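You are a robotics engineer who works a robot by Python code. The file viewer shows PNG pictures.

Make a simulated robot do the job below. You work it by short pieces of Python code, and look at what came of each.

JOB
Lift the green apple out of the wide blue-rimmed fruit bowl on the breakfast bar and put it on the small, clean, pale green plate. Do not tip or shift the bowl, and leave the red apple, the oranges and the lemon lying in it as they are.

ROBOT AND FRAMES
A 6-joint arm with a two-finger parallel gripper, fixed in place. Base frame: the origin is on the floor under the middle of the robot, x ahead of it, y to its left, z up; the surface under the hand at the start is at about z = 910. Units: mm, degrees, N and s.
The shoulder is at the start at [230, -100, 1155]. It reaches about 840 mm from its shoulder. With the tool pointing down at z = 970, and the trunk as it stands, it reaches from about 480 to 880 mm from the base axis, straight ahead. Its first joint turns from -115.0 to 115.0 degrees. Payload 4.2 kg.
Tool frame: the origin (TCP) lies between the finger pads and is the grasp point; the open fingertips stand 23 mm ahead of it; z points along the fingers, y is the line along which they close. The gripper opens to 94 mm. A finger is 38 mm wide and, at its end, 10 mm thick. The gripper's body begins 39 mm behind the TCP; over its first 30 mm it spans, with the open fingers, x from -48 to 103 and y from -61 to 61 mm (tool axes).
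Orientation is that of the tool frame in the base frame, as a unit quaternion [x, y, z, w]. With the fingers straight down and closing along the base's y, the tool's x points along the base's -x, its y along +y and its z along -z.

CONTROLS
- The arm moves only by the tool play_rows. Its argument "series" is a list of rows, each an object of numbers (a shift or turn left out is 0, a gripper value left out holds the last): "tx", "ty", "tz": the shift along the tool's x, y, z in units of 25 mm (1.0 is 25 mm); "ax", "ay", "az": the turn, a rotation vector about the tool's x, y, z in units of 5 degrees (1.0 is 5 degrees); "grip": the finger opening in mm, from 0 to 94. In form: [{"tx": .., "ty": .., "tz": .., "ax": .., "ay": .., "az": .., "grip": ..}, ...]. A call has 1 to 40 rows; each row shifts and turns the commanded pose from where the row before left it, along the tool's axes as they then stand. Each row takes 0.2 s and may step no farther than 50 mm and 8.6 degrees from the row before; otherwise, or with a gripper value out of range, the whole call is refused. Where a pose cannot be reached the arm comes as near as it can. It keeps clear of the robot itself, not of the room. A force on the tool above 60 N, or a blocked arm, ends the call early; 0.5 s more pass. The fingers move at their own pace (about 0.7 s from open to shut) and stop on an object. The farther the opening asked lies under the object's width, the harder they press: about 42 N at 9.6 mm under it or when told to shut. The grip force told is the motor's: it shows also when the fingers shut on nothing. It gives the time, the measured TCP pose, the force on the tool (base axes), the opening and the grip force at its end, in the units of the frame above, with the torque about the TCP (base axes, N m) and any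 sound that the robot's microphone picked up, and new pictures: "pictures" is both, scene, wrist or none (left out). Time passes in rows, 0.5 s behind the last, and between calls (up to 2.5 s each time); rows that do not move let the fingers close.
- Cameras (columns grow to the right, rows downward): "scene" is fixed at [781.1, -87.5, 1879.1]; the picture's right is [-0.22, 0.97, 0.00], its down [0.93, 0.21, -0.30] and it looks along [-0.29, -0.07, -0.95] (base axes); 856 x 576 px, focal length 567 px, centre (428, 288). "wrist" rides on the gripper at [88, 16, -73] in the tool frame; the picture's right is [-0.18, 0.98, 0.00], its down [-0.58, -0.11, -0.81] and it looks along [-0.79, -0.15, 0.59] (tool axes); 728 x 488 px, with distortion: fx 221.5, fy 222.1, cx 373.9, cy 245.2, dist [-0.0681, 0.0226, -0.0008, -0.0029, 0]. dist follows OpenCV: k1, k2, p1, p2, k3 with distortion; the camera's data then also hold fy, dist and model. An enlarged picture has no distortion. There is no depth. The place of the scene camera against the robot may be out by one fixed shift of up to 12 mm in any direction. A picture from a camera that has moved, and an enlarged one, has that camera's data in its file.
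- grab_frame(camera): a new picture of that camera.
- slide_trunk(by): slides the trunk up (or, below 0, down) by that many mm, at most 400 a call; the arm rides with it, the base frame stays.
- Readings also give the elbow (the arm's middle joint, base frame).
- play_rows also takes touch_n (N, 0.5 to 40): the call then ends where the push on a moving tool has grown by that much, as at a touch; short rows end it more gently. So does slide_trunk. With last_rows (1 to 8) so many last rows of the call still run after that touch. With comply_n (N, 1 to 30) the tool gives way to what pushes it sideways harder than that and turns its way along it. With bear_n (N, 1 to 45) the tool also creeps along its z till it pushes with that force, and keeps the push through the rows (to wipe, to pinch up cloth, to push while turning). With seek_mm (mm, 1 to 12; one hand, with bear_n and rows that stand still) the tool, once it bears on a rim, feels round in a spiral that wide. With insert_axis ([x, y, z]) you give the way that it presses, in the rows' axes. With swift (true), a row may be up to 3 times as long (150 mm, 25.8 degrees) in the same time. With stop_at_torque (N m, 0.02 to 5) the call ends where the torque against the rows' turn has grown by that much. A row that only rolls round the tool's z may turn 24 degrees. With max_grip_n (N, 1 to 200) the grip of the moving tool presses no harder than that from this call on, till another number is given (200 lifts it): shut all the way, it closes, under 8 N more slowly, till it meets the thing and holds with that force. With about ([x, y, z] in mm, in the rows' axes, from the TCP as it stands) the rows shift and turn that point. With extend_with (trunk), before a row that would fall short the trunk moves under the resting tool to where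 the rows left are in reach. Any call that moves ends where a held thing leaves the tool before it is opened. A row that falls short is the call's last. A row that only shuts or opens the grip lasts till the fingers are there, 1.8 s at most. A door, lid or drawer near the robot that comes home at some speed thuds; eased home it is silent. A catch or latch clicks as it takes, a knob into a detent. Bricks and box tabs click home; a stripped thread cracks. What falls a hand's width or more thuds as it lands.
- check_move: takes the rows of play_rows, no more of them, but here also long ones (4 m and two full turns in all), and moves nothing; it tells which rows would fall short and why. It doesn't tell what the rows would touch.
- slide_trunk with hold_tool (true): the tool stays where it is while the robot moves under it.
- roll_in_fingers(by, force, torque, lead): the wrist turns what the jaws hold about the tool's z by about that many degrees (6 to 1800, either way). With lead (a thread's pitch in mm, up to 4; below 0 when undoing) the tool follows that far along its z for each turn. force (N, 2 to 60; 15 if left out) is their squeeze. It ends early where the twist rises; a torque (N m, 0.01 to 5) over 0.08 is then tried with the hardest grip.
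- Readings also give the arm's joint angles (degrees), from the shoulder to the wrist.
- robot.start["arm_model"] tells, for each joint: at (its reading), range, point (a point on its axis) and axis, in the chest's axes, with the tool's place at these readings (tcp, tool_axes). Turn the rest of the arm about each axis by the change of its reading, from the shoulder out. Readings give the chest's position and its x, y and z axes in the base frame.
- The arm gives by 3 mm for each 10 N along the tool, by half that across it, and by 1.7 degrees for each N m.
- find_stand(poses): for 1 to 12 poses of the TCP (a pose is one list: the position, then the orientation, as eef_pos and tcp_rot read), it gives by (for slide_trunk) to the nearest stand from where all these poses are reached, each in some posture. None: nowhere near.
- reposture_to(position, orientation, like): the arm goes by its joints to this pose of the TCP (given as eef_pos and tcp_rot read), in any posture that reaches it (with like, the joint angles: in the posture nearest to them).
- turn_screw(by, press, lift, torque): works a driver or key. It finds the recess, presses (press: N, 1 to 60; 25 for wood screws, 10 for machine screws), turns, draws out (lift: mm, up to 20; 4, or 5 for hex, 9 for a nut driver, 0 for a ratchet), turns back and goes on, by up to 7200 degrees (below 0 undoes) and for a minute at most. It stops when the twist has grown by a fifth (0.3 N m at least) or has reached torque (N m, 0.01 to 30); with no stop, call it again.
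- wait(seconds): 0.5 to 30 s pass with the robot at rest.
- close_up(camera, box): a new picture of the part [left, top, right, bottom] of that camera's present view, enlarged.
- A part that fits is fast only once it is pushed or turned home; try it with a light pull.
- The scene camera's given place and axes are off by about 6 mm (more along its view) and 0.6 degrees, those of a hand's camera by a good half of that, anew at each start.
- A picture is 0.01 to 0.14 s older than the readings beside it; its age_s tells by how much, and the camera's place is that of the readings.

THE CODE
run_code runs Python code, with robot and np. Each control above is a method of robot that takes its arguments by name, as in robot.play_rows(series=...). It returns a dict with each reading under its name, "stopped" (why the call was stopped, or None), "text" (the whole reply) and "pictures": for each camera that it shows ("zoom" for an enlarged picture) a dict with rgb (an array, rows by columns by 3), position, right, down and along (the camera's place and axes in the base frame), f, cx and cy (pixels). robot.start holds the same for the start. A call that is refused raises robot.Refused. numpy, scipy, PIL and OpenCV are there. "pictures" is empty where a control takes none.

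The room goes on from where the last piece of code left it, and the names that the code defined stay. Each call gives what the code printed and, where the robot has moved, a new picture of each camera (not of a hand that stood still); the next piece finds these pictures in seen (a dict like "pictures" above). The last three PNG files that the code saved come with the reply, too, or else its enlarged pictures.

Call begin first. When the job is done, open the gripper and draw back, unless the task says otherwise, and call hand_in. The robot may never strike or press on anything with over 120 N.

Request:
begin()

```text
The code runs in /workdir/runs/start0.
clock: 0.0
eef_pos: [274.1, -421.2, 1187.7]
tcp_rot: [0.0, 1.0, 0.0, -0.001]
contact_force: [0.3, -0.8, 0.5]
ft_torque: [0.01, 0.04, 0.02]
width: 93.8
grip_force: 0.0
joint angles: [82.1, 1.2, 0.0, 121.8, 0.0, 57.0, -82.1]
elbow: [235.6, -142.8, 1504.9]
trunk travel left (down, up): [-750.0, 240.0]
chest position: [228.9, -0.5, 1154.5]
chest axes: [[1.0, -0.0004, 0.0], [0.0004, 1.0, 0.0001], [0.0, -0.0001, 1.0]]
at 0 s; pictures: scene, wrist
```

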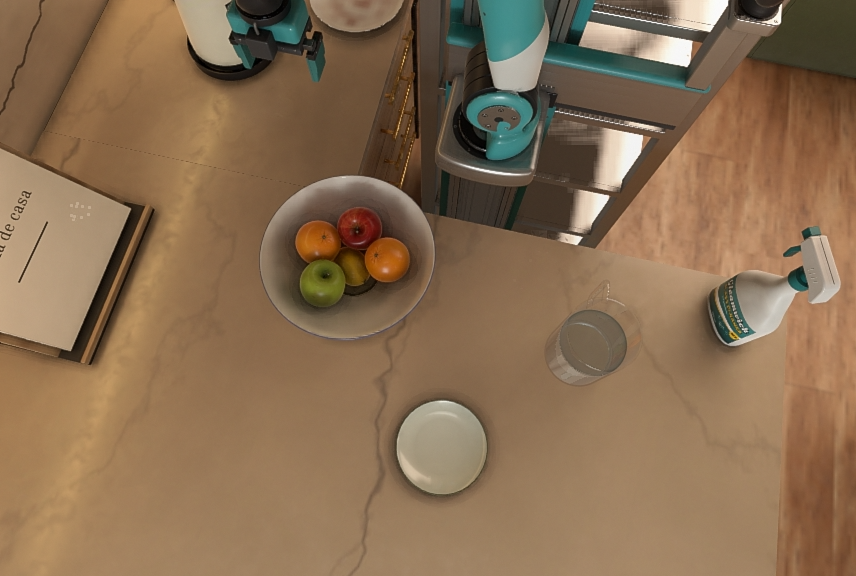

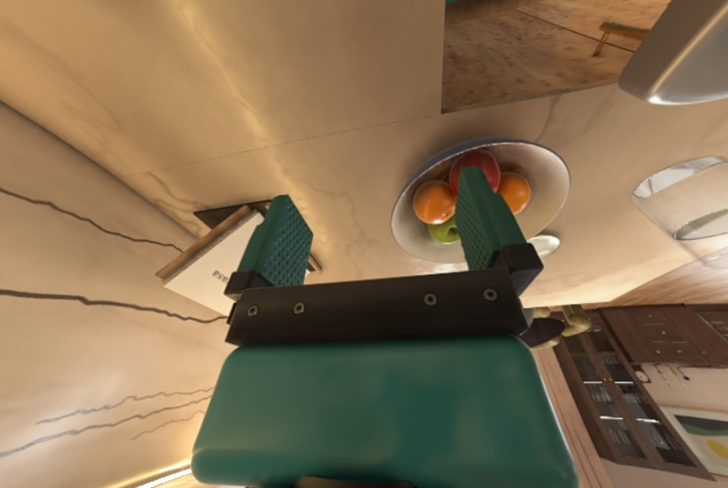

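```python
import numpy as np, cv2
from PIL import Image
from scipy.spatial.transform import Rotation as R
print({k:v for k,v in robot.start.items() if k not in('pictures','text')})
for c,p in robot.start['pictures'].items():
    print(c,{k:v for k,v in p.items() if k!='rgb'})
z1=robot.close_up(camera='scene',box=[248,165,448,350])
z2=robot.close_up(camera='scene',box=[372,380,512,510])
for z in (z1,z2):
    print({k:v for k,v in z['pictures']['zoom'].items() if k!='rgb'}, z['pictures']['zoom']['rgb'].shape)
```

```text
{'stopped': None, 'clock': 0.0, 'eef_pos': [274.1, -421.2, 1187.7], 'tcp_rot': [0.0, 1.0, 0.0, -0.001], 'contact_force': [0.3, -0.8, 0.5], 'ft_torque': [0.01, 0.04, 0.02], 'width': 93.8, 'grip_force': 0.0, 'joint angles': [82.1, 1.2, 0.0, 121.8, 0.0, 57.0, -82.1], 'elbow': [235.6, -142.8, 1504.9], 'trunk travel left (down, up)': [-750.0, 240.0], 'chest position': [228.9, -0.5, 1154.5], 'chest axes': [[1.0, -0.0004, 0.0], [0.0004, 1.0, 0.0001], [0.0, -0.0001, 1.0]], 'arm_model': {'at': [82.11, 1.25, 0.0, 121.78, 0.0, 56.97, -82.09], 'range': [[-112.0, 112.0], [-18.0, 155.0], [0.0, 0.0], [2.0, 147.0], [-84.0, 84.0], [-115.0, 115.0], [-172.0, 172.0]], 'point': [[0.0, -99.9, -99.9], [0.0, -99.9, 0.1], [0.3, -102.1, 105.0], [6.0, -143.6, 349.0], [35.7, -357.7, 252.0], [44.4, -420.9, 210.6], [44.5, -420.9, 140.6]], 'axis': [[0.0, -0.0001, -1.0], [0.9905, 0.1373, 0.0], [0.0, 0.0, 0.0], [0.9905, 0.1373, 0.0], [-0.0748, 0.5398, -0.8385], [0.9905, 0.1373, 0.0], [0.0001, -0.0001, -1.0]], 'slides': [False, False, False, False, False, False, False], 'tcp': [44.5, -420.9, 33.6], 'tool_axes': [[-1.0, 0.0004, -0.0001], [0.0004, 1.0, -0.0001], [0.0001, -0.0001, -1.0]]}}
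scene {'position': array([ 781.1,  -87.5, 1879.1]), 'right': array([-0.2243,  0.9745,  0.    ]), 'down': array([ 0.9304,  0.2141, -0.2975]), 'along': array([-0.2899, -0.0667, -0.9547]), 'f': 567.3, 'cx': 428.0, 'cy': 288.0, 'age_s': 0.109}
wrist {'position': array([ 185.9, -405. , 1260.6]), 'right': array([ 1.855e-01,  9.827e-01, -8.000e-04]), 'down': array([ 0.5808, -0.109 ,  0.8067]), 'along': array([ 0.7927, -0.1501, -0.5909]), 'f': 221.5, 'cx': 373.9, 'cy': 245.2, 'fy': 222.1, 'dist': array([-0.0681,  0.0226, -0.0008, -0.0029,  0.    ]), 'model': 'radial', 'age_s': 0.034}
{'position': array([ 781.1,  -87.5, 1879.1]), 'right': array([-0.2243,  0.9745,  0.    ]), 'down': array([ 0.9304,  0.2141, -0.2975]), 'along': array([-0.2899, -0.0667, -0.9547]), 'f': 1766.3, 'cx': 677.1, 'cy': 383.0, 'age_s': 0.109} (576, 856, 3)
{'position': array([ 781.1,  -87.5, 1879.1]), 'right': array([-0.2243,  0.9745,  0.    ]), 'down': array([ 0.9304,  0.2141, -0.2975]), 'along': array([-0.2899, -0.0667, -0.9547]), 'f': 2513.6, 'cx': 366.0, 'cy': -407.6, 'age_s': 0.109} (576, 856, 3)
at 0 s; pictures: 002_zoom.png, 003_zoom.png
```

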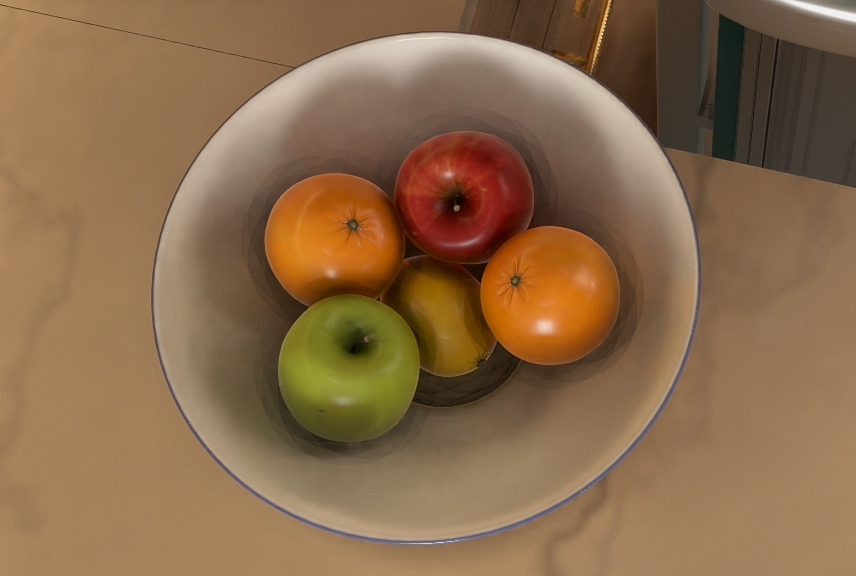

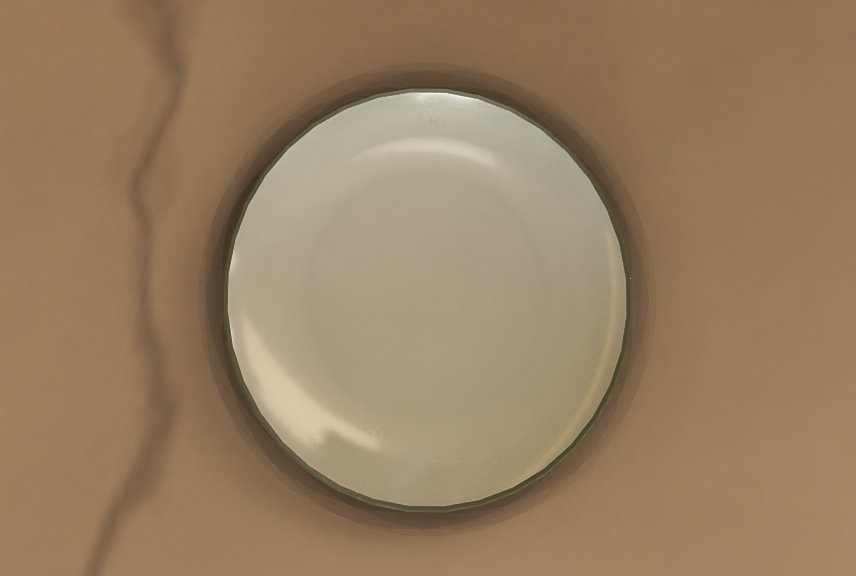

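```python
def ray(p,u,v):
    if 'dist' in p and p.get('dist') is not None:
        K=np.array([[p['f'],0,p['cx']],[0,p.get('fy',p['f']),p['cy']],[0,0,1]])
        x,y=cv2.undistortPoints(np.array([[[u,v]]],float),K,np.array(p['dist']))[0,0]
    else:
        x,y=(u-p['cx'])/p['f'],(v-p['cy'])/p['f']
    d=np.array(p['along'])+x*np.array(p['right'])+y*np.array(p['down'])
    return np.array(p['position'],float),d/np.linalg.norm(d)
def atz(p,u,v,z):
    o,d=ray(p,u,v); return o+d*(z-o[2])/d[2]
def proj(p,X):
    X=np.atleast_2d(X)-np.array(p['position'])
    c=np.stack([X@p['right'],X@p['down'],X@p['along']],1)
    if 'dist' in p and p.get('dist') is not None:
        K=np.array([[p['f'],0,p['cx']],[0,p.get('fy',p['f']),p['cy']],[0,0,1]])
        return cv2.projectPoints(c,np.zeros(3),np.zeros(3),K,np.array(p['dist']))[0][:,0]
    return np.stack([p['cx']+p['f']*c[:,0]/c[:,2],p['cy']+p['f']*c[:,1]/c[:,2]],1)
def tri(rays):
    A=np.zeros((3,3));b=np.zeros(3)
    for o,d in rays:
        M=np.eye(3)-np.outer(d,d);A+=M;b+=M@o
    X=np.linalg.solve(A,b)
    return X,[np.linalg.norm(np.cross(X-o,d)) for o,d in rays]
Z1=z1['pictures']['zoom'];Z2=z2['pictures']['zoom']
S0=robot.start['pictures']['scene'];W0=robot.start['pictures']['wrist']
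fr={'green':(349,368,71),'or1':(335,241,69),'red':(464,197,68),'or2':(550,295,69),'lemon':(440,316,58)}
for k,(u,v,r) in fr.items():
    for z in (950,970,990):
        X=atz(Z1,u,v,z); print(k,z,X.round(1),round(2*r/Z1['f']*((X-Z1['position'])@Z1['along']),1))
print('or1',tri([ray(Z1,335,241),ray(W0,434,202)]))
print('red',tri([ray(Z1,464,197),ray(W0,475,173)]))
print('plate',atz(Z2,428,300,925), 408/Z2['f']*((atz(Z2,428,300,925)-Z2['position'])@Z2['along']))
for z in (990,1010,1030):
    P=np.array([atz(Z1,u,v,z) for u,v in [(152,300),(430,32),(701,280),(425,544),(230,119),(620,100),(620,461),(230,478)]])
    A=np.c_[2*P[:,:2],np.ones(len(P))];s=np.linalg.lstsq(A,(P[:,:2]**2).sum(1),rcond=None)[0]
    print(z,s[:2],np.sqrt(s[2]+s[0]**2+s[1]**2))
zw=robot.close_up(camera='wrist',box=[370,120,590,280])
zs=robot.close_up(camera='scene',box=[150,0,450,200])
```

```text
green 950 [ 531.2 -331.   950. ] 78.4
green 970 [ 536.6 -325.7  970. ] 76.8
green 990 [ 541.9 -320.5  990. ] 75.1
or1 950 [ 460.4 -359.7  950. ] 78.0
or1 970 [ 467.3 -353.8  970. ] 76.3
or1 990 [ 474.2 -347.9  990. ] 74.6
red 950 [ 418.  -295.6  950. ] 77.5
red 970 [ 425.9 -291.1  970. ] 75.8
red 990 [ 433.7 -286.6  990. ] 74.1
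or2 950 [ 464.7 -233.3  950. ] 77.2
or2 970 [ 471.5 -230.2  970. ] 75.6
or2 990 [ 478.3 -227.   990. ] 73.9
lemon 950 [ 490.5 -290.   950. ] 64.7
lemon 970 [ 496.7 -285.7  970. ] 63.3
lemon 990 [ 503.  -281.3  990. ] 61.9
or1 (array([ 467.62264698, -351.99257183,  971.91327596]), [np.float64(1.2844529604434474), np.float64(1.2844529604433348)])
red (array([ 422.83202314, -289.21460669,  965.96390502]), [np.float64(3.1628302140099316), np.float64(3.162830214009843)])
plate [750.30549217 -71.32238014 925.        ] 149.12509573293656
990 [ 483.15194792 -294.15619247] 146.8757238393268
1010 [ 489.85418731 -289.50753219] 143.57180473373003
1030 [ 496.5564267  -284.85887192] 140.26788562813232
at 0 s; pictures: 004_zoom.png, 005_zoom.png
```

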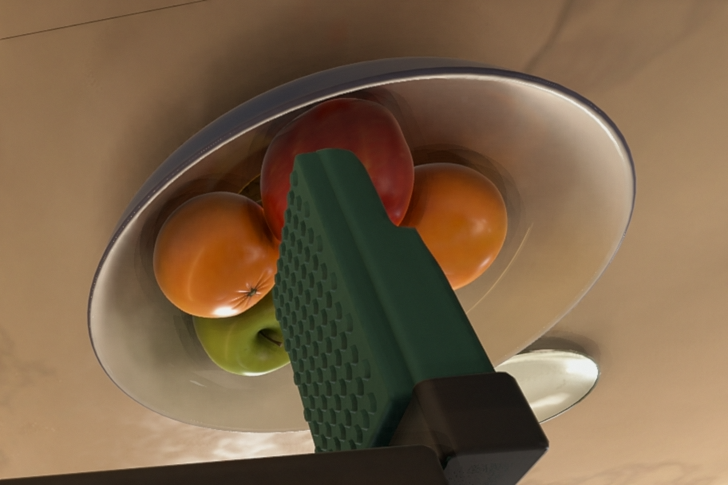

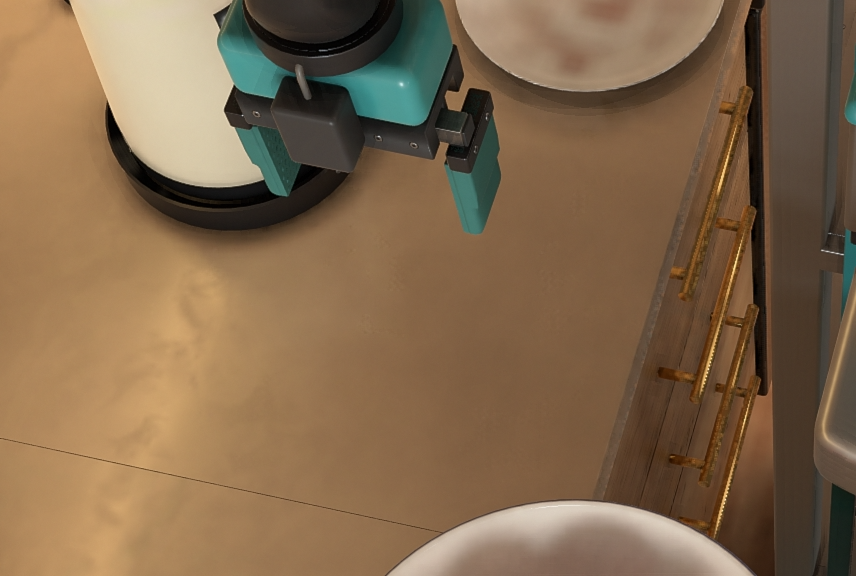

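```python
last={'pos':np.array(robot.start['eef_pos']),'rot':R.from_quat(robot.start['tcp_rot'])}
def upd(r,show=True):
    last['pos']=np.array(r['eef_pos']);last['rot']=R.from_quat(r['tcp_rot']);last['r']=r
    if show: print({k:r.get(k) for k in ('stopped','clock','eef_pos','tcp_rot','contact_force','ft_torque','width','grip_force','joint angles','elbow')})
    return r
def rows_to(pos,rot=None,step=25,astep=6,p0=None,r0=None):
    p0=last['pos'] if p0 is None else p0; r0=last['rot'] if r0 is None else r0
    rot=r0 if rot is None else rot
    pos=np.array(pos,float)
    rv=(r0.inv()*rot).as_rotvec(degrees=True)
    n=int(max(1,np.ceil(np.linalg.norm(pos-p0)/step),np.ceil(np.linalg.norm(rv)/astep)))
    rows=[];rc=r0
    for i in range(n):
        t=rc.inv().apply((pos-p0)/n)/25;a=rv/n/5
        rows.append(dict(tx=float(t[0]),ty=float(t[1]),tz=float(t[2]),ax=float(a[0]),ay=float(a[1]),az=float(a[2])))
        rc=rc*R.from_rotvec(rv/n,degrees=True)
    return rows
def go(pos,rot=None,step=25,astep=6,**kw):
    rows=rows_to(pos,rot,step,astep)
    return upd(robot.play_rows(series=rows,**kw))
DOWN=R.from_quat([0,1,0,0])
def yaw(a): return R.from_euler('z',a,degrees=True)*DOWN
rows=rows_to([500,-330,1160],DOWN)
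print(robot.check_move(series=rows)['text'])
r=go([500,-330,1160],DOWN,pictures='both')
V={'W0':W0,'W1':r['pictures']['wrist']}
```

```text
every row is in reach
{'stopped': None, 'clock': 2.5, 'eef_pos': [501.2, -329.6, 1162.4], 'tcp_rot': [0.0, 1.0, 0.0, -0.001], 'contact_force': [0.1, -0.2, -0.4], 'ft_torque': [0.0, 0.0, -0.03], 'width': 93.8, 'grip_force': 0.0, 'joint angles': [40.3, 8.1, 0.0, 118.9, 0.1, 53.0, -40.3], 'elbow': [293.0, -155.2, 1494.7]}
at 3 s; pictures: scene, wrist
```

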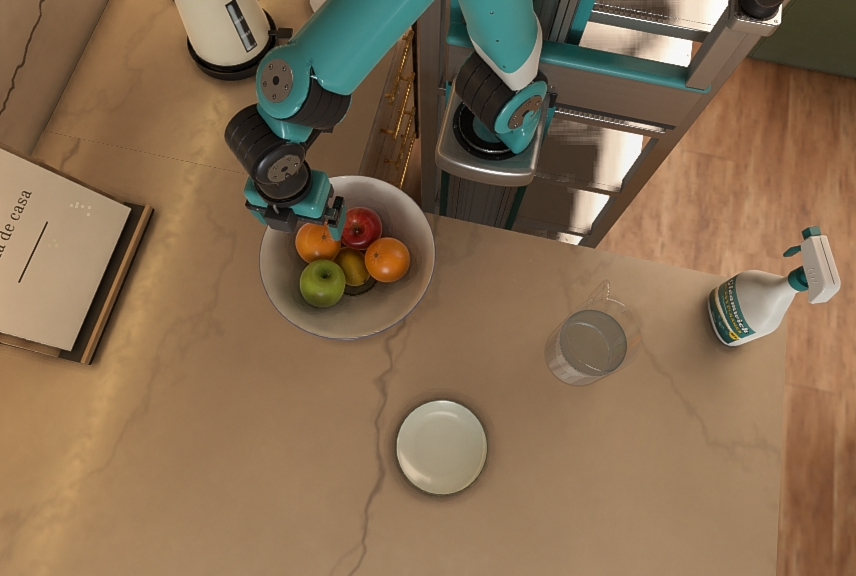

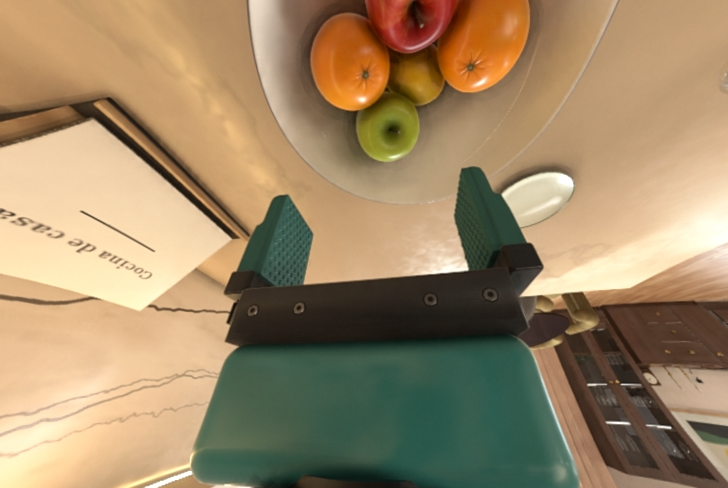

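```python
def zoomw(center,half=110,name=None):
    p=robot.grab_frame(camera='wrist')['pictures']['wrist']
    u,v=proj(p,np.array(center,float))[0]
    hw=half*1.49
    l=int(np.clip(u-hw,0,728-2*hw));t=int(np.clip(v-half,0,488-2*half))
    z=robot.close_up(camera='wrist',box=[l,t,int(l+2*hw),int(t+2*half)])['pictures']['zoom']
    if name:
        V[name]=z;V[name+'f']=p
        Image.fromarray(z['rgb']).save(name+'.png')
    return z
zoomw([510,-310,965],90,'A')
go([420,-330,1120],DOWN)
zoomw([510,-310,965],80,'B')
go([450,-230,1120],yaw(-25))
zoomw([510,-310,965],80,'C')
```

```text
{'stopped': None, 'clock': 3.9, 'eef_pos': [421.5, -330.1, 1120.4], 'tcp_rot': [0.0, 1.0, 0.0, 0.002], 'contact_force': [0.1, -0.5, 0.1], 'ft_torque': [0.0, 0.01, 0.03], 'width': 93.8, 'grip_force': 0.0, 'joint angles': [50.6, 4.1, 0.0, 133.4, -0.3, 42.4, -50.4], 'elbow': [268.9, -145.3, 1501.8]}
{'stopped': None, 'clock': 5.3, 'eef_pos': [448.7, -230.0, 1118.8], 'tcp_rot': [0.217, 0.976, -0.002, -0.001], 'contact_force': [0.3, -0.1, 0.6], 'ft_torque': [0.01, 0.0, -0.01], 'width': 93.8, 'grip_force': 0.0, 'joint angles': [30.3, -2.1, 0.0, 141.1, 0.4, 41.0, -5.5], 'elbow': [249.7, -111.2, 1508.1]}
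at 5 s; pictures: scene, wrist, A.png, B.png, C.png
```

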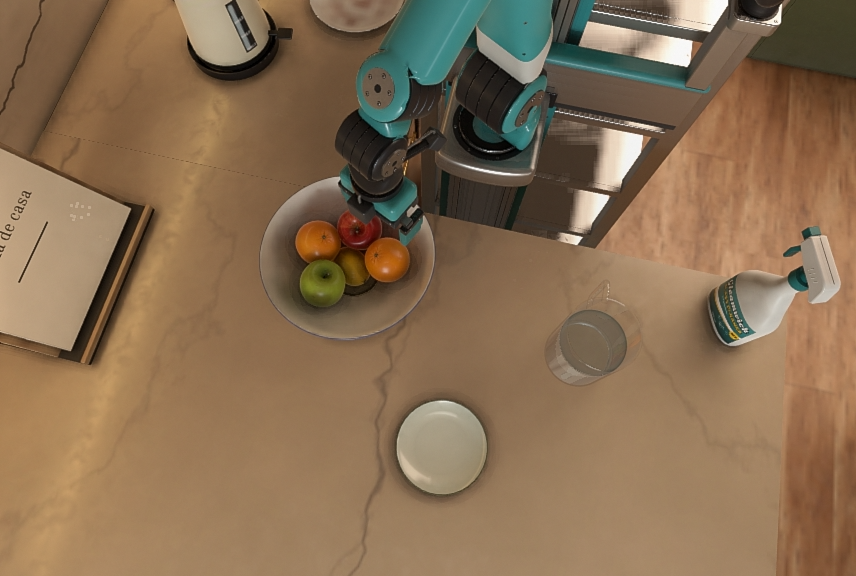

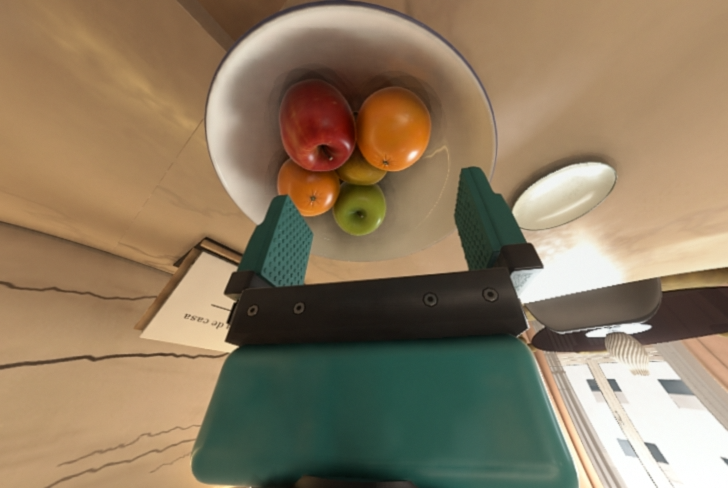

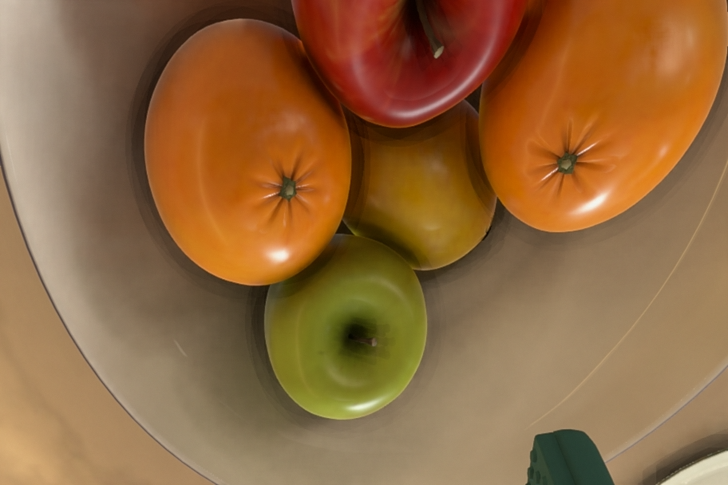

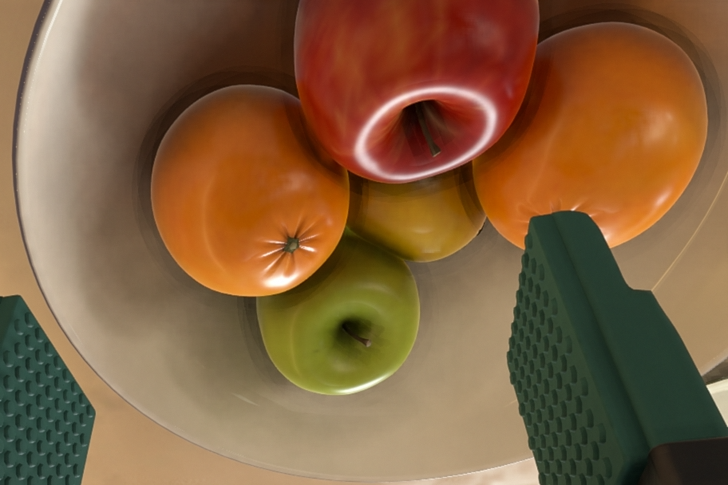

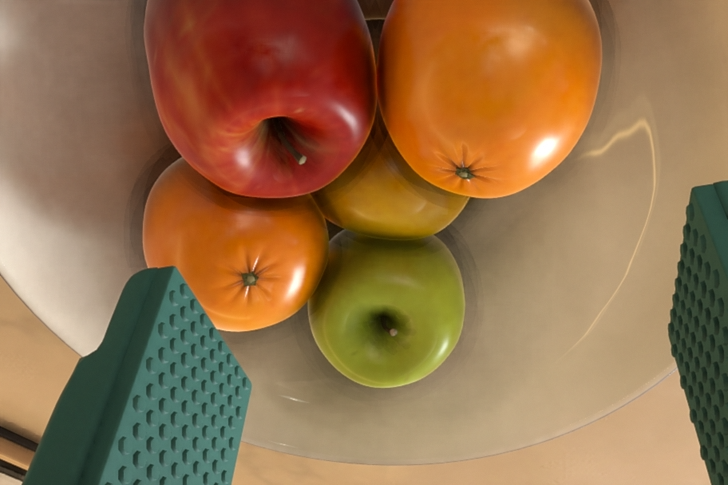

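```python
V['Z1']=Z1
feat={'gstem':{'A':(374,342),'B':(368,344),'C':(393,332),'Z1':(367,339)},
'rstem':{'A':(438,53),'B':(436,153),'C':(302,160),'Z1':(457,208)},
'o1':{'A':(288,188),'B':(292,244),'C':(250,279),'Z1':(353,225)},
'o2':{'A':(567,163),'C':(464,173),'Z1':(515,281)}}
for k,f in feat.items():
    X,res=tri([ray(V[n],*uv) for n,uv in f.items() if n!='Z1'])
    Xa,resa=tri([ray(V[n],*uv) for n,uv in f.items()])
    print(k,X.round(1),np.round(res,1),'scene at z',atz(Z1,*f['Z1'],X[2]).round(1),'all',Xa.round(1),np.round(resa,1))
from scipy.optimize import least_squares
sil={'green':{'A':[(265,320),(272,365),(300,403),(345,419),(385,405),(415,368),(427,320),(417,277),(390,249),(350,235)],
 'B':[(257,312),(266,352),(290,382),(332,395),(375,385),(408,355),(420,312),(412,275)],
 'C':[(308,310),(318,347),(345,376),(385,388),(425,377),(452,349),(465,305),(457,264),(438,238)],
 'Z1':[(278,370),(290,410),(315,433),(350,442),(385,433),(409,405),(420,365),(410,328),(385,303),(350,294),(312,305),(288,333)]},
 'or1':{'A':[(145,145),(160,80),(195,35),(240,19),(285,30),(351,165),(340,225),(305,268),(255,285),(205,268),(163,215)],
 'B':[(151,190),(165,135),(200,98),(245,85),(285,92),(349,195),(335,245),(300,283),(255,296),(205,284),(167,245)],
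 'C':[(143,230),(152,187),(178,160),(328,240),(318,285),(290,317),(245,331)],
 'Z1':[(265,241),(277,203),(303,181),(335,173),(370,182),(405,240),(398,272),(300,302),(275,275)]}}
def fitsph(d,x0):
    rs=[ray(V[n],*uv) for n,l in d.items() for uv in l]
    f=lambda x:[np.linalg.norm(np.cross(x[:3]-o,dd))-x[3] for o,dd in rs]
    s=least_squares(f,x0);return s.x.round(1),np.round(s.fun,1)
for k,d in sil.items():
    print(k,fitsph({n:l for n,l in d.items() if n!='Z1'},[500,-330,960,38]))
    print(k,'all',fitsph(d,[500,-330,960,38]))
```

```text
gstem [ 531.4 -310.1  997.9] [1.  0.6 0.8] scene at z [ 526.5 -313.7  997.9] all [ 528.7 -310.3 1001.3] [1.7 0.6 2.2 2.6]
rstem [ 450.1 -283.6  998.4] [0.8 0.4 0.5] scene at z [ 444.  -286.8  998.4] all [ 448.  -283.9 1002.9] [2.  1.  2.3 2.6]
o1 [ 472.9 -333.6 1001.9] [0.5 0.3 0.3] scene at z [ 467.3 -337.6 1001.9] all [ 470.8 -333.5 1005.7] [1.6 0.6 2.4 3.3]
o2 [ 483.1 -242.2 1001.7] [0.6 0.6] scene at z [ 478.8 -245.2 1001.7] all [ 481.1 -243.  1005.6] [1.3 1.9 1.7]
green (array([ 540. , -322.2,  967.9,   37.4]), array([-0.9, -1.1, -0.7,  0.4,  0.2, -0.3,  0.5,  0.7, -0.5, -0.7,  0.4,
        0.6,  1.3,  0.3, -0.2, -0.1, -0.5, -0.6, -0.3,  0.3,  0.7,  0.5,
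       -0.3, -1.4, -1. ,  0.7,  2. ]))
green all (array([ 537.7, -322.7,  970.4,   37.7]), array([-2.4, -2.1, -1. ,  0.7,  0.8,  0.1,  0.5,  0.1, -1.6, -2.3, -0.9,
       -0.7,  0.3, -0.4, -0.6, -0.3, -0.6, -0.8, -2.9, -2.3, -1.4, -0.6,
       -0.4, -0.6,  0.3,  2. ,  3. ,  2.2,  1.9,  1.5,  0.7, -0.2, -2.9,
       -2.1,  0.3,  2.7,  3.8,  4. ,  2.4]))
or1 (array([ 473. , -348.9,  968.2,   37.7]), array([-0.1, -0.8, -0.6, -0.3,  0.2,  0.6,  1.3,  0.5,  0.2, -0.2, -0.8,
        0.7,  0.6,  0.4, -0.1, -0.3, -0.4, -0.5,  0. ,  0. ,  0.4,  0.2,
       -0.2,  0.6,  0.2, -0.7, -0.8, -0.2,  0.1]))
or1 all (array([ 471. , -349.1,  973.4,   37.3]), array([-1.6, -2.4, -1.9, -1.2, -0.3,  1.3,  2.2,  1.3,  0.5, -0.5, -1.8,
       -0.3,  0.2,  0.7,  0.7,  0.8,  0. , -0.7, -0.9, -1.5, -1.4, -1.3,
       -2.7, -0.5,  0.4,  2. ,  0.5, -0.6, -2.1,  3. ,  3.7,  3.3,  2.9,
        1.8, -1.8, -3. ,  0.2,  1.2]))
at 5 s; pictures: none, as the robot has not moved
```

```python
rows=rows_to([530,-270,1120],yaw(-90))
print(robot.check_move(series=rows)['text'])
go([530,-270,1120],yaw(-90))
zoomw([520,-310,965],80,'D')
rows=rows_to([580,-310,1120],yaw(-170))
print(robot.check_move(series=rows)['text'])
go([580,-310,1120],yaw(-170))
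zoomw([520,-310,965],80,'E')
```

```text
every row is in reach
{'stopped': None, 'clock': 8.0, 'eef_pos': [531.4, -271.1, 1118.7], 'tcp_rot': [0.708, 0.707, 0.002, 0.0], 'contact_force': [-0.5, -0.3, -0.8], 'ft_torque': [0.0, 0.01, 0.04], 'width': 93.8, 'grip_force': 0.1, 'joint angles': [29.7, 11.0, 0.0, 124.5, -0.3, 44.5, 60.6], 'elbow': [318.7, -152.0, 1490.5]}
every row is in reach
{'stopped': None, 'clock': 11.2, 'eef_pos': [578.4, -308.1, 1121.2], 'tcp_rot': [0.996, 0.088, 0.0, 0.0], 'contact_force': [-0.4, 0.4, -0.3], 'ft_torque': [-0.04, 0.01, 0.06], 'width': 93.8, 'grip_force': 0.0, 'joint angles': [31.0, 18.9, 0.0, 112.0, -0.1, 49.1, 138.8], 'elbow': [359.4, -177.6, 1473.2]}
at 11 s; pictures: scene, wrist, D.png, E.png
```

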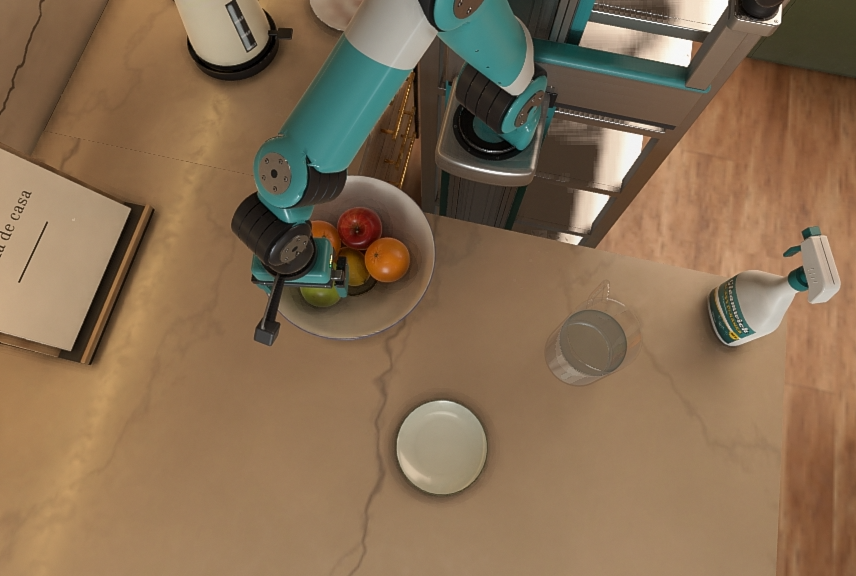

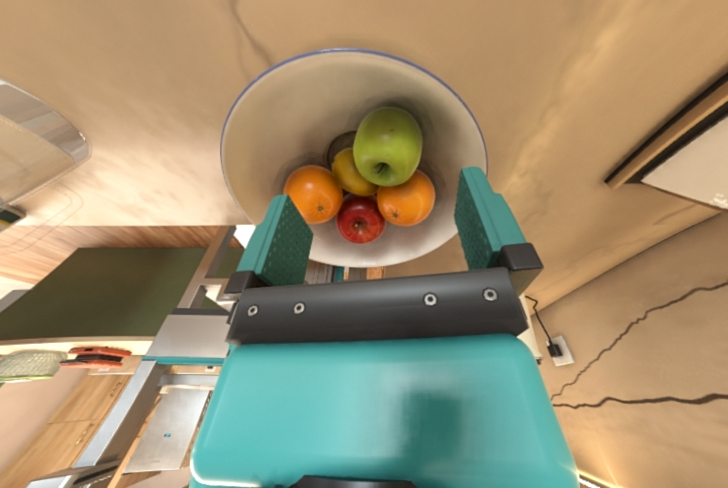

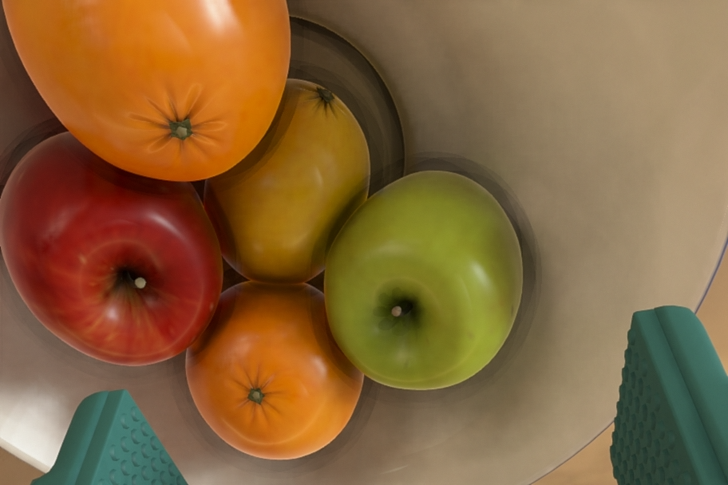

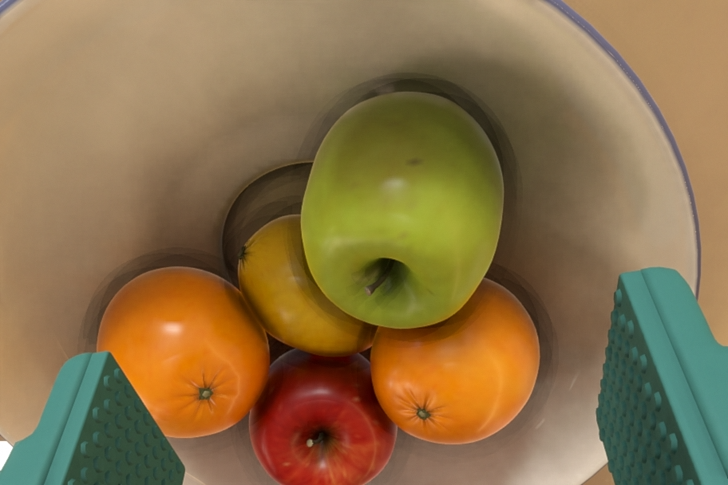

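```python
feat['gstem'].update(D=(397,311),E=(369,290))
feat['rstem'].update(D=(140,283),E=(310,442))
feat['o1'].update(D=(257,396),E=(423,413))
feat['o2'].update(D=(181,129),E=(205,393))
feat['lem']={'D':(324,96),'E':(243,253),'Z1':(481,361)}
def corr(p,x):
    q=dict(p);M=np.stack([p['right'],p['down'],p['along']],1)
    q['position']=np.array(p['position'])+M@x[:3]
    M2=M@R.from_rotvec(x[3:6],degrees=True).as_matrix()
    q['right'],q['down'],q['along']=M2.T
    return q
keys=list(feat)
def cams(x): return {n:corr(p,x[6:12] if n in('Z1','Z2','S0') else x[:6]) for n,p in V.items()}
V['Z2']=Z2;V['S0']=S0
def f(x):
    C=cams(x);out=[]
    for i,k in enumerate(keys):
        X=x[12+3*i:15+3*i]
        for n,uv in feat[k].items():
            o,d=ray(C[n],*uv);out+=list(np.cross(X-o,d)/0.6)
    out+=list(x[:3]/3)+list(x[3:6]/0.35)+list(x[6:9]/8)+list(x[9:12]/0.6)
    return out
x0=np.r_[np.zeros(12),np.concatenate([tri([ray(V[n],*uv) for n,uv in feat[k].items()])[0] for k in keys])]
s=least_squares(f,x0);xc=s.x
print(xc[:12].round(2),xc[12:].reshape(-1,3).round(1),np.abs(s.fun).max(),np.std(s.fun))
C=cams(xc)
sil['green'].update(D=[(325,280),(335,238),(365,202),(400,179),(435,171),(480,187),(510,225),(522,275),(512,325),(480,367),(425,389),(380,382),(342,348)],
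 E=[(301,220),(310,172),(330,128),(365,101),(410,92),(455,104),(490,140),(504,195),(497,245),(475,292),(445,319),(405,328),(360,319),(320,285)])
sil['or1'].update(D=[(186,365),(197,417),(230,449),(278,460),(325,446),(353,412),(363,380),(230,287)],E=[(371,365),(385,412),(415,437),(455,444),(500,430),(530,395),(540,355),(525,308),(490,280)])
sil['lemon']={'D':[(290,79),(330,92),(358,122),(370,165),(366,200),(280,282),(240,273),(206,190)],'E':[(238,275),(250,237),(275,220),(298,215),(255,315),(285,344),(330,356),(365,349)],'A':[(430,270),(470,251),(494,215),(350,228)],'B':[(425,262),(462,250),(485,222)],'C':[(400,239),(445,228),(465,206),(345,229)],'Z1':[(450,377),(480,366),(495,345),(425,255),(385,295)]}
def fitsph(d,x0):
    rs=[ray(C[n],*uv) for n,l in d.items() for uv in l]
    f=lambda x:[np.linalg.norm(np.cross(x[:3]-o,dd))-x[3] for o,dd in rs]
    s=least_squares(f,x0);return s.x.round(1),np.round(s.fun,1)
for k,d in sil.items(): print(k,fitsph(d,[500,-330,960,38]))
rim={'Z1':[(152,300),(430,32),(701,280),(425,544),(230,119),(620,100),(620,461),(230,478)],
'Ef':[(221,150),(345,48),(487,160),(250,84),(440,80)],'Cf':[(206,120),(335,1),(497,140),(240,42),(450,43)]}
rs=[ray(C[n],*uv) for n,l in rim.items() for uv in l]
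def fr_(x): return [np.linalg.norm((o+d*(x[2]-o[2])/d[2])[:2]-x[:2])-x[3] for o,d in rs]
s=least_squares(fr_,[490,-290,1010,143]);print('rim',s.x.round(1),s.fun.round(1));RIM=s.x
base={'D':[(292,15),(350,42),(390,90),(404,150)],'E':[(222,240),(235,197),(270,170),(310,161)],'Z1':[(450,407),(490,393),(519,365),(415,403)]}
rs=[ray(C[n],*uv) for n,l in base.items() for uv in l]
s=least_squares(fr_,[490,-290,920,50]);print('base',s.x.round(1),s.fun.round(1))
pl={'Z2':[(225,300),(428,88),(632,295),(430,512),(284,150),(572,150),(572,450),(284,450)],'Cf':[(513,215),(616,175),(590,162),(540,229)]}
rs=[ray(C[n],*uv) for n,l in pl.items() for uv in l]
s=least_squares(fr_,[750,-70,925,75]);print('plate',s.x.round(1),s.fun.round(1))
```

```text
[-2.72 -2.56 -3.42 -0.04  0.35 -0.25  2.41  0.13  0.29 -0.19 -0.   -0.19] [[ 529.1 -310.6  995.7]
 [ 446.6 -284.3  996.3]
 [ 470.1 -334.8 1000. ]
 [ 480.3 -242.5  998.5]
 [ 514.9 -257.6  951.8]] 1.7711349004005328 0.6759717566882925
green (array([ 538.3, -323.1,  964.5,   38.6]), array([-1.1, -1.8, -1.9, -1.1, -1.3, -1.5, -0.2,  0.4, -0.4, -0.4, -0.7,
       -0.3,  0.7,  0.1, -0.3, -0.1, -0.6, -0.9, -1.2, -0.4,  0.2,  0.3,
       -0.5, -1.5, -1.3,  0.3,  1.5, -0.3,  0.5,  1.2,  1.5,  1.4, -1.1,
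       -1. ,  0.4,  1.5,  1.6,  1.1, -0.6, -1.3, -1.5, -2.4, -1.1,  0.5,
        0.8,  0.1, -0.2, -0. ,  0.2,  0.6,  1.1,  0.2,  0.1, -0.6,  1.3,
        1.6,  1.5,  1.5,  0.7, -1.2, -1.8,  0.3,  2.1,  1.8,  1.9,  1.6]))
or1 (array([ 469.9, -350.3,  967.1,   38.1]), array([ 0.1, -0.3,  0. ,  0.3,  0.6,  0.1,  0.5, -0.5, -0.8, -0.9, -1. ,
        0.3,  0.4,  0.5,  0.1,  0.1, -0.2, -0.5, -0.3, -0.5, -0.3, -0.4,
       -1.2,  0.1,  0.1,  0.3, -0.3, -0.3, -0.6,  0.5,  0. , -0.6, -0.5,
       -0.4, -0.7, -0.6,  1.1,  0.2, -1.8,  0.3,  0.8,  0.5,  1.3,  0.9,
        1.4, -0.7,  0.6,  1.6,  1.3,  0.2,  0.1, -0.4, -0.2, -0.2, -0.3]))
lemon (array([ 492.3, -285.8,  942.9,   32.9]), array([-0.8,  0.6,  1.1, -0.2, -1.8,  1.3,  3.1, -4.2,  1.4,  1.8, -0.5,
       -2.3, -3. , -4. , -1.5,  3. , -0.8,  2. ,  2.4, -1.7, -1. ,  1.7,
        1.6, -4.5,  0.1,  1.9, -1.5,  0.3,  0.7, -0.6,  3.7,  2. ]))
rim [ 489.7 -287.9 1000.9  144.4] [ 1.1  0.1  0.5 -0.  -0.2 -0.2 -0.3  1.9 -0.1 -0.6 -0.6 -0.4 -1.2 -0.5
  0.5 -0.1 -0.6  0.6]
base [ 491.2 -287.4  919.6   46.7] [-0.1 -0.   0.4 -0.3 -0.5  0.4 -0.2 -0.4  0.1 -0.4  0.5  0.5]
plate [750.4 -66.4 918.2  74.6] [ 1.5  0.7 -0.8  0.5  1.3 -0.1 -0.7  1.7 -3.4  1.1 -0.3 -1.4]
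at 11 s; pictures: none, as the robot has not moved
```

```python
Tp,Tr=last['pos'],last['rot']
zz=robot.close_up(camera='wrist',box=[400,150,600,310])['pictures']['zoom']
zl=robot.close_up(camera='wrist',box=[180,170,380,330])['pictures']['zoom']
for nm,z,sg in (('fr',zz,1),('fl',zl,-1)):
    zc=corr(z,xc[:6]);im=z['rgb'].copy()
    for y in (47,57):
        P=np.array([[19,sg*y,-39],[19,sg*y,23],[-19,sg*y,23],[-19,sg*y,-39]],float)
        uv=proj(zc,Tp+Tr.apply(P)).round().astype(np.int32)
        cv2.polylines(im,[uv],True,(255,0,0) if y==47 else (255,255,0),1)
    for zt in (0,10,-10,-20):
        uv=proj(zc,Tp+Tr.apply([[19,sg*47,zt],[-19,sg*47,zt]])).round().astype(np.int32)
        cv2.polylines(im,[uv],False,(255,255,255),1)
    Image.fromarray(im).save(nm+'.png')
z=robot.close_up(camera='scene',box=[230,220,380,350])['pictures']['zoom'];Image.fromarray(z['rgb']).save('hs.png')
```

```text
at 11 s; pictures: fr.png, fl.png, hs.png
```

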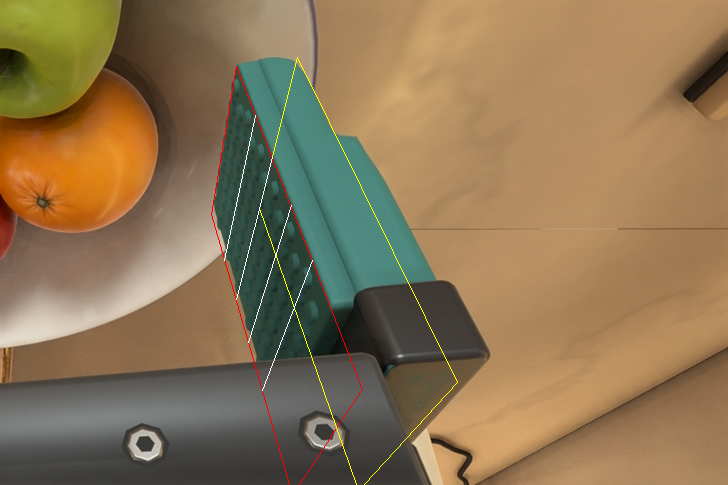

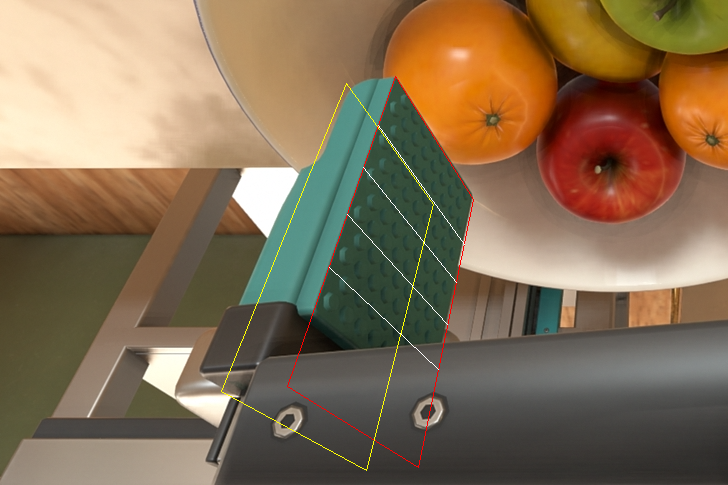

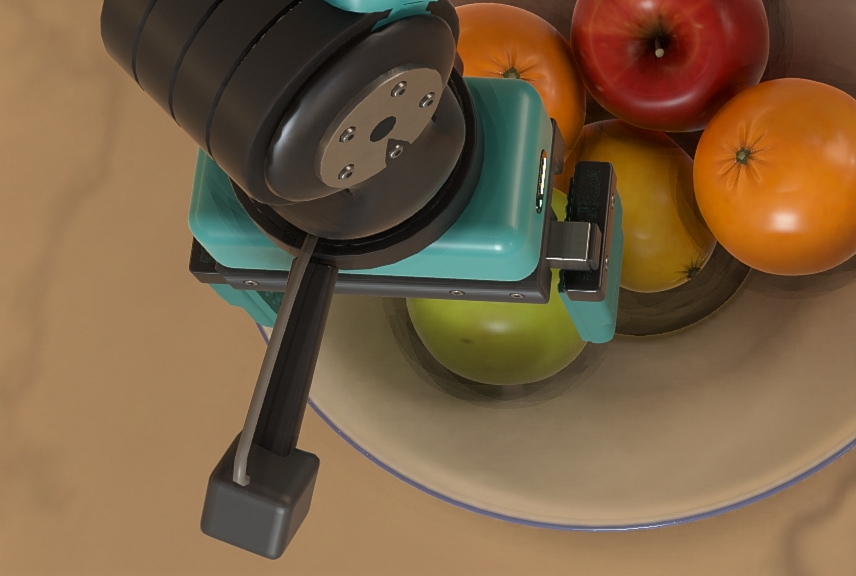

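```python
sil['or2']={'Z1':[(481,295),(500,245),(550,226),(600,246),(620,295),(600,345),(550,365),(502,345)],'E':[(98,340),(125,287),(180,266),(235,289),(269,355),(245,415),(185,438)],'C':[(380,100),(410,165),(480,198),(560,165),(603,60)],'B':[(540,45),(610,22),(680,50),(708,120),(680,195)]}
sil['red']={'Z1':[(395,197),(415,150),(465,131),(515,150),(534,197),(515,245),(465,264),(415,245)],'D':[(0,225),(25,155),(65,133),(223,270),(200,335),(135,366),(55,335)],'C':[(145,30),(170,135),(270,198),(345,165),(376,80)]}
F={k:fitsph(sil[k],[500,-330,960,38])[0] for k in sil};print(F)
G=F['green'][:3].copy()
BC=np.array([490.3,-287.7])
tt=np.linspace(0,1,200)
prof=np.c_[46.7+95.5*tt,919.6+81.4*tt**1.84]
from scipy.spatial import cKDTree
def bowl_d(P):
    r=np.linalg.norm(P[:,:2]-BC,axis=1);q=np.c_[r,P[:,2]]
    d,i=ptree.query(q)
    zz=np.interp(r,prof[:,0],prof[:,1],right=-1e3)
    return np.where(P[:,2]<zz,-d,d)
ptree=cKDTree(prof)
for k in F: print(k,bowl_d(F[k][None,:3])-F[k][3])
def box(x0,x1,y0,y1,z0,z1,s=5):
    g=np.meshgrid(*[np.linspace(a,b,max(2,int(abs(b-a)/s)+1)) for a,b in((x0,x1),(y0,y1),(z0,z1))],indexing='ij')
    m=np.zeros(g[0].shape,bool);m[[0,-1]]=1;m[:,[0,-1]]=1;m[:,:,[0,-1]]=1
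    return np.stack([a[m] for a in g],1)
def hand(w):
    h=w/2;L=[]
    for sg in(1,-1):
        L+=[box(-19,19,sg*h,sg*(h+10),5,23),box(-19,19,sg*h,sg*(h+14),-39,5)]
    L+=[box(-48,48,-61,61,-69,-39,8),box(48,106,-5,35,-95,-50,8)]
    return np.concatenate(L)
lax=np.array([515-492.3,-257.6+285.8,7]);lax/=np.linalg.norm(lax)
LC=np.array([492.3,-285.8,945])
def clear(P):
    o={'bowl':bowl_d(P).min()}
    for k in('or1','or2','red'): o[k]=(np.linalg.norm(P-F[k][:3],axis=1)-F[k][3]).min()
    t=np.clip((P-LC)@lax,-8,8);o['lemon']=(np.linalg.norm(P-LC-t[:,None]*lax,axis=1)-31).min()
    return o
def pose(yw,tx,ty,ax,az):
    r=R.from_rotvec([tx,ty,0],degrees=True)*yaw(yw)
    return G-r.apply([ax,0,az]),r
from scipy.optimize import differential_evolution
H=hand(90)
for az in (5,10,13):
  for y0 in (0,-180):
    def cost(x):
        p,r=pose(x[0],x[1],x[2],x[3],az);return -min(clear(p+r.apply(H)).values())+0.02*np.hypot(x[1],x[2])
    s=differential_evolution(cost,[(y0-60,y0+60),(-35,35),(-35,35),(-5,5)],seed=1,maxiter=25,popsize=10,polish=False)
    p,r=pose(*s.x,az);print(az,s.x.round(1),p.round(1),r.apply([0,0,1]).round(2),{k:round(v,1) for k,v in clear(p+r.apply(H)).items()})
```

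```text
{'green': array([ 538.3, -323.1,  964.5,   38.6]), 'or1': array([ 469.9, -350.3,  967.1,   38.1]), 'lemon': array([ 492.3, -285.8,  942.9,   32.9]), 'or2': array([ 472.8, -227.1,  966. ,   38.1]), 'red': array([ 428.7, -288.9,  966.6,   38.2])}
green [0.31439764]
or1 [-0.7457566]
lemon [16.83665275]
or2 [0.06298008]
red [1.31236861]
5 [-13.9 -15.   -1.7   0.1] [ 538.3 -321.8  969.3] [ 0.03 -0.26 -0.97] {'bowl': np.float64(3.0), 'or1': np.float64(3.0), 'or2': np.float64(4.5), 'red': np.float64(3.6), 'lemon': np.float64(3.0)}
5 [-193.8  -15.4   -3.3   -0.4] [ 538.4 -321.9  969.4] [ 0.06 -0.26 -0.96] {'bowl': np.float64(3.1), 'or1': np.float64(3.2), 'or2': np.float64(3.1), 'red': np.float64(32.8), 'lemon': np.float64(3.4)}
10 [-13.8 -15.1  -3.1   3.1] [ 540.8 -321.2  974.5] [ 0.05 -0.26 -0.96] {'bowl': np.float64(5.8), 'or1': np.float64(5.9), 'or2': np.float64(7.8), 'red': np.float64(6.3), 'lemon': np.float64(6.1)}
10 [-194.2  -15.5   -6.6   -4.2] [ 541.2 -321.4  974.8] [ 0.11 -0.27 -0.96] {'bowl': np.float64(6.0), 'or1': np.float64(6.3), 'or2': np.float64(6.1), 'red': np.float64(34.9), 'lemon': np.float64(7.9)}
13 [-13.6 -15.3  -4.1   4.8] [ 542.  -320.7  977.6] [ 0.07 -0.26 -0.96] {'bowl': np.float64(7.6), 'or1': np.float64(7.6), 'or2': np.float64(9.4), 'red': np.float64(7.6), 'lemon': np.float64(7.6)}
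13 [-193.5  -15.4   -4.9   -4.9] [ 542.  -320.7  977.7] [ 0.08 -0.27 -0.96] {'bowl': np.float64(7.8), 'or1': np.float64(7.8), 'or2': np.float64(8.8), 'red': np.float64(38.5), 'lemon': np.float64(7.8)}
at 11 s; pictures: none, as the robot has not moved
```

```python
GP,GR=pose(-193.5,-15.4,-5.5,-2.5,10)
H=hand(88)
for b in (0,10,20,30,45,70):
    p=GP-GR.apply([0,0,b]);print(b,{k:round(float(v),1) for k,v in clear(p+GR.apply(H)).items()})
PRE=GP-GR.apply([0,0,70])
print(GP,PRE,GR.as_quat())
mid=GP-GR.apply([0,0,130])
rows=rows_to(mid,GR)+rows_to(GP,GR,p0=mid,r0=GR)
c=robot.check_move(series=rows);print(c['text'])
if 'every row is in reach' in c['text']:
    go(mid,GR,step=15,astep=4)
    rows=rows_to(PRE,GR,step=10)
    for r_ in rows: r_['grip']=88
    upd(robot.play_rows(series=rows+[{}]))
    zoomw(G,80,'P')
```

```text
0 {'bowl': 6.8, 'or1': 5.3, 'or2': 5.0, 'red': 34.4, 'lemon': 5.3}
10 {'bowl': 15.0, 'or1': 5.2, 'or2': 9.6, 'red': 38.8, 'lemon': 5.3}
20 {'bowl': 22.6, 'or1': 5.5, 'or2': 15.7, 'red': 44.1, 'lemon': 6.3}
30 {'bowl': 29.8, 'or1': 7.8, 'or2': 22.8, 'red': 50.3, 'lemon': 9.9}
45 {'bowl': 40.1, 'or1': 14.7, 'or2': 31.7, 'red': 60.7, 'lemon': 18.6}
70 {'bowl': 55.5, 'or1': 32.1, 'or2': 35.7, 'red': 71.6, 'lemon': 38.1}
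[ 539.7653708  -320.98006222  974.48040842] [ 533.13670847 -302.4198077  1041.64868804] [ 0.98297397 -0.11634264  0.06324459  0.12738405]
every row is in reach
{'stopped': None, 'clock': 13.4, 'eef_pos': [525.6, -287.5, 1097.8], 'tcp_rot': [0.983, -0.115, 0.065, 0.127], 'contact_force': [0.1, -0.1, -0.2], 'ft_torque': [0.07, 0.01, -0.01], 'width': 93.8, 'grip_force': 0.0, 'joint angles': [23.7, 10.2, 0.0, 133.0, 13.0, 24.7, 162.9], 'elbow': [319.3, -137.5, 1492.3]}
{'stopped': None, 'clock': 15.7, 'eef_pos': [533.2, -302.7, 1043.2], 'tcp_rot': [0.983, -0.117, 0.06, 0.128], 'contact_force': [-0.7, -0.3, -0.4], 'ft_torque': [-0.01, -0.04, 0.01], 'width': 88.0, 'grip_force': 0.1, 'joint angles': [25.6, 20.1, 0.0, 133.1, 12.1, 14.9, 163.7], 'elbow': [369.0, -165.5, 1470.0]}
at 16 s; pictures: scene, wrist, P.png
```

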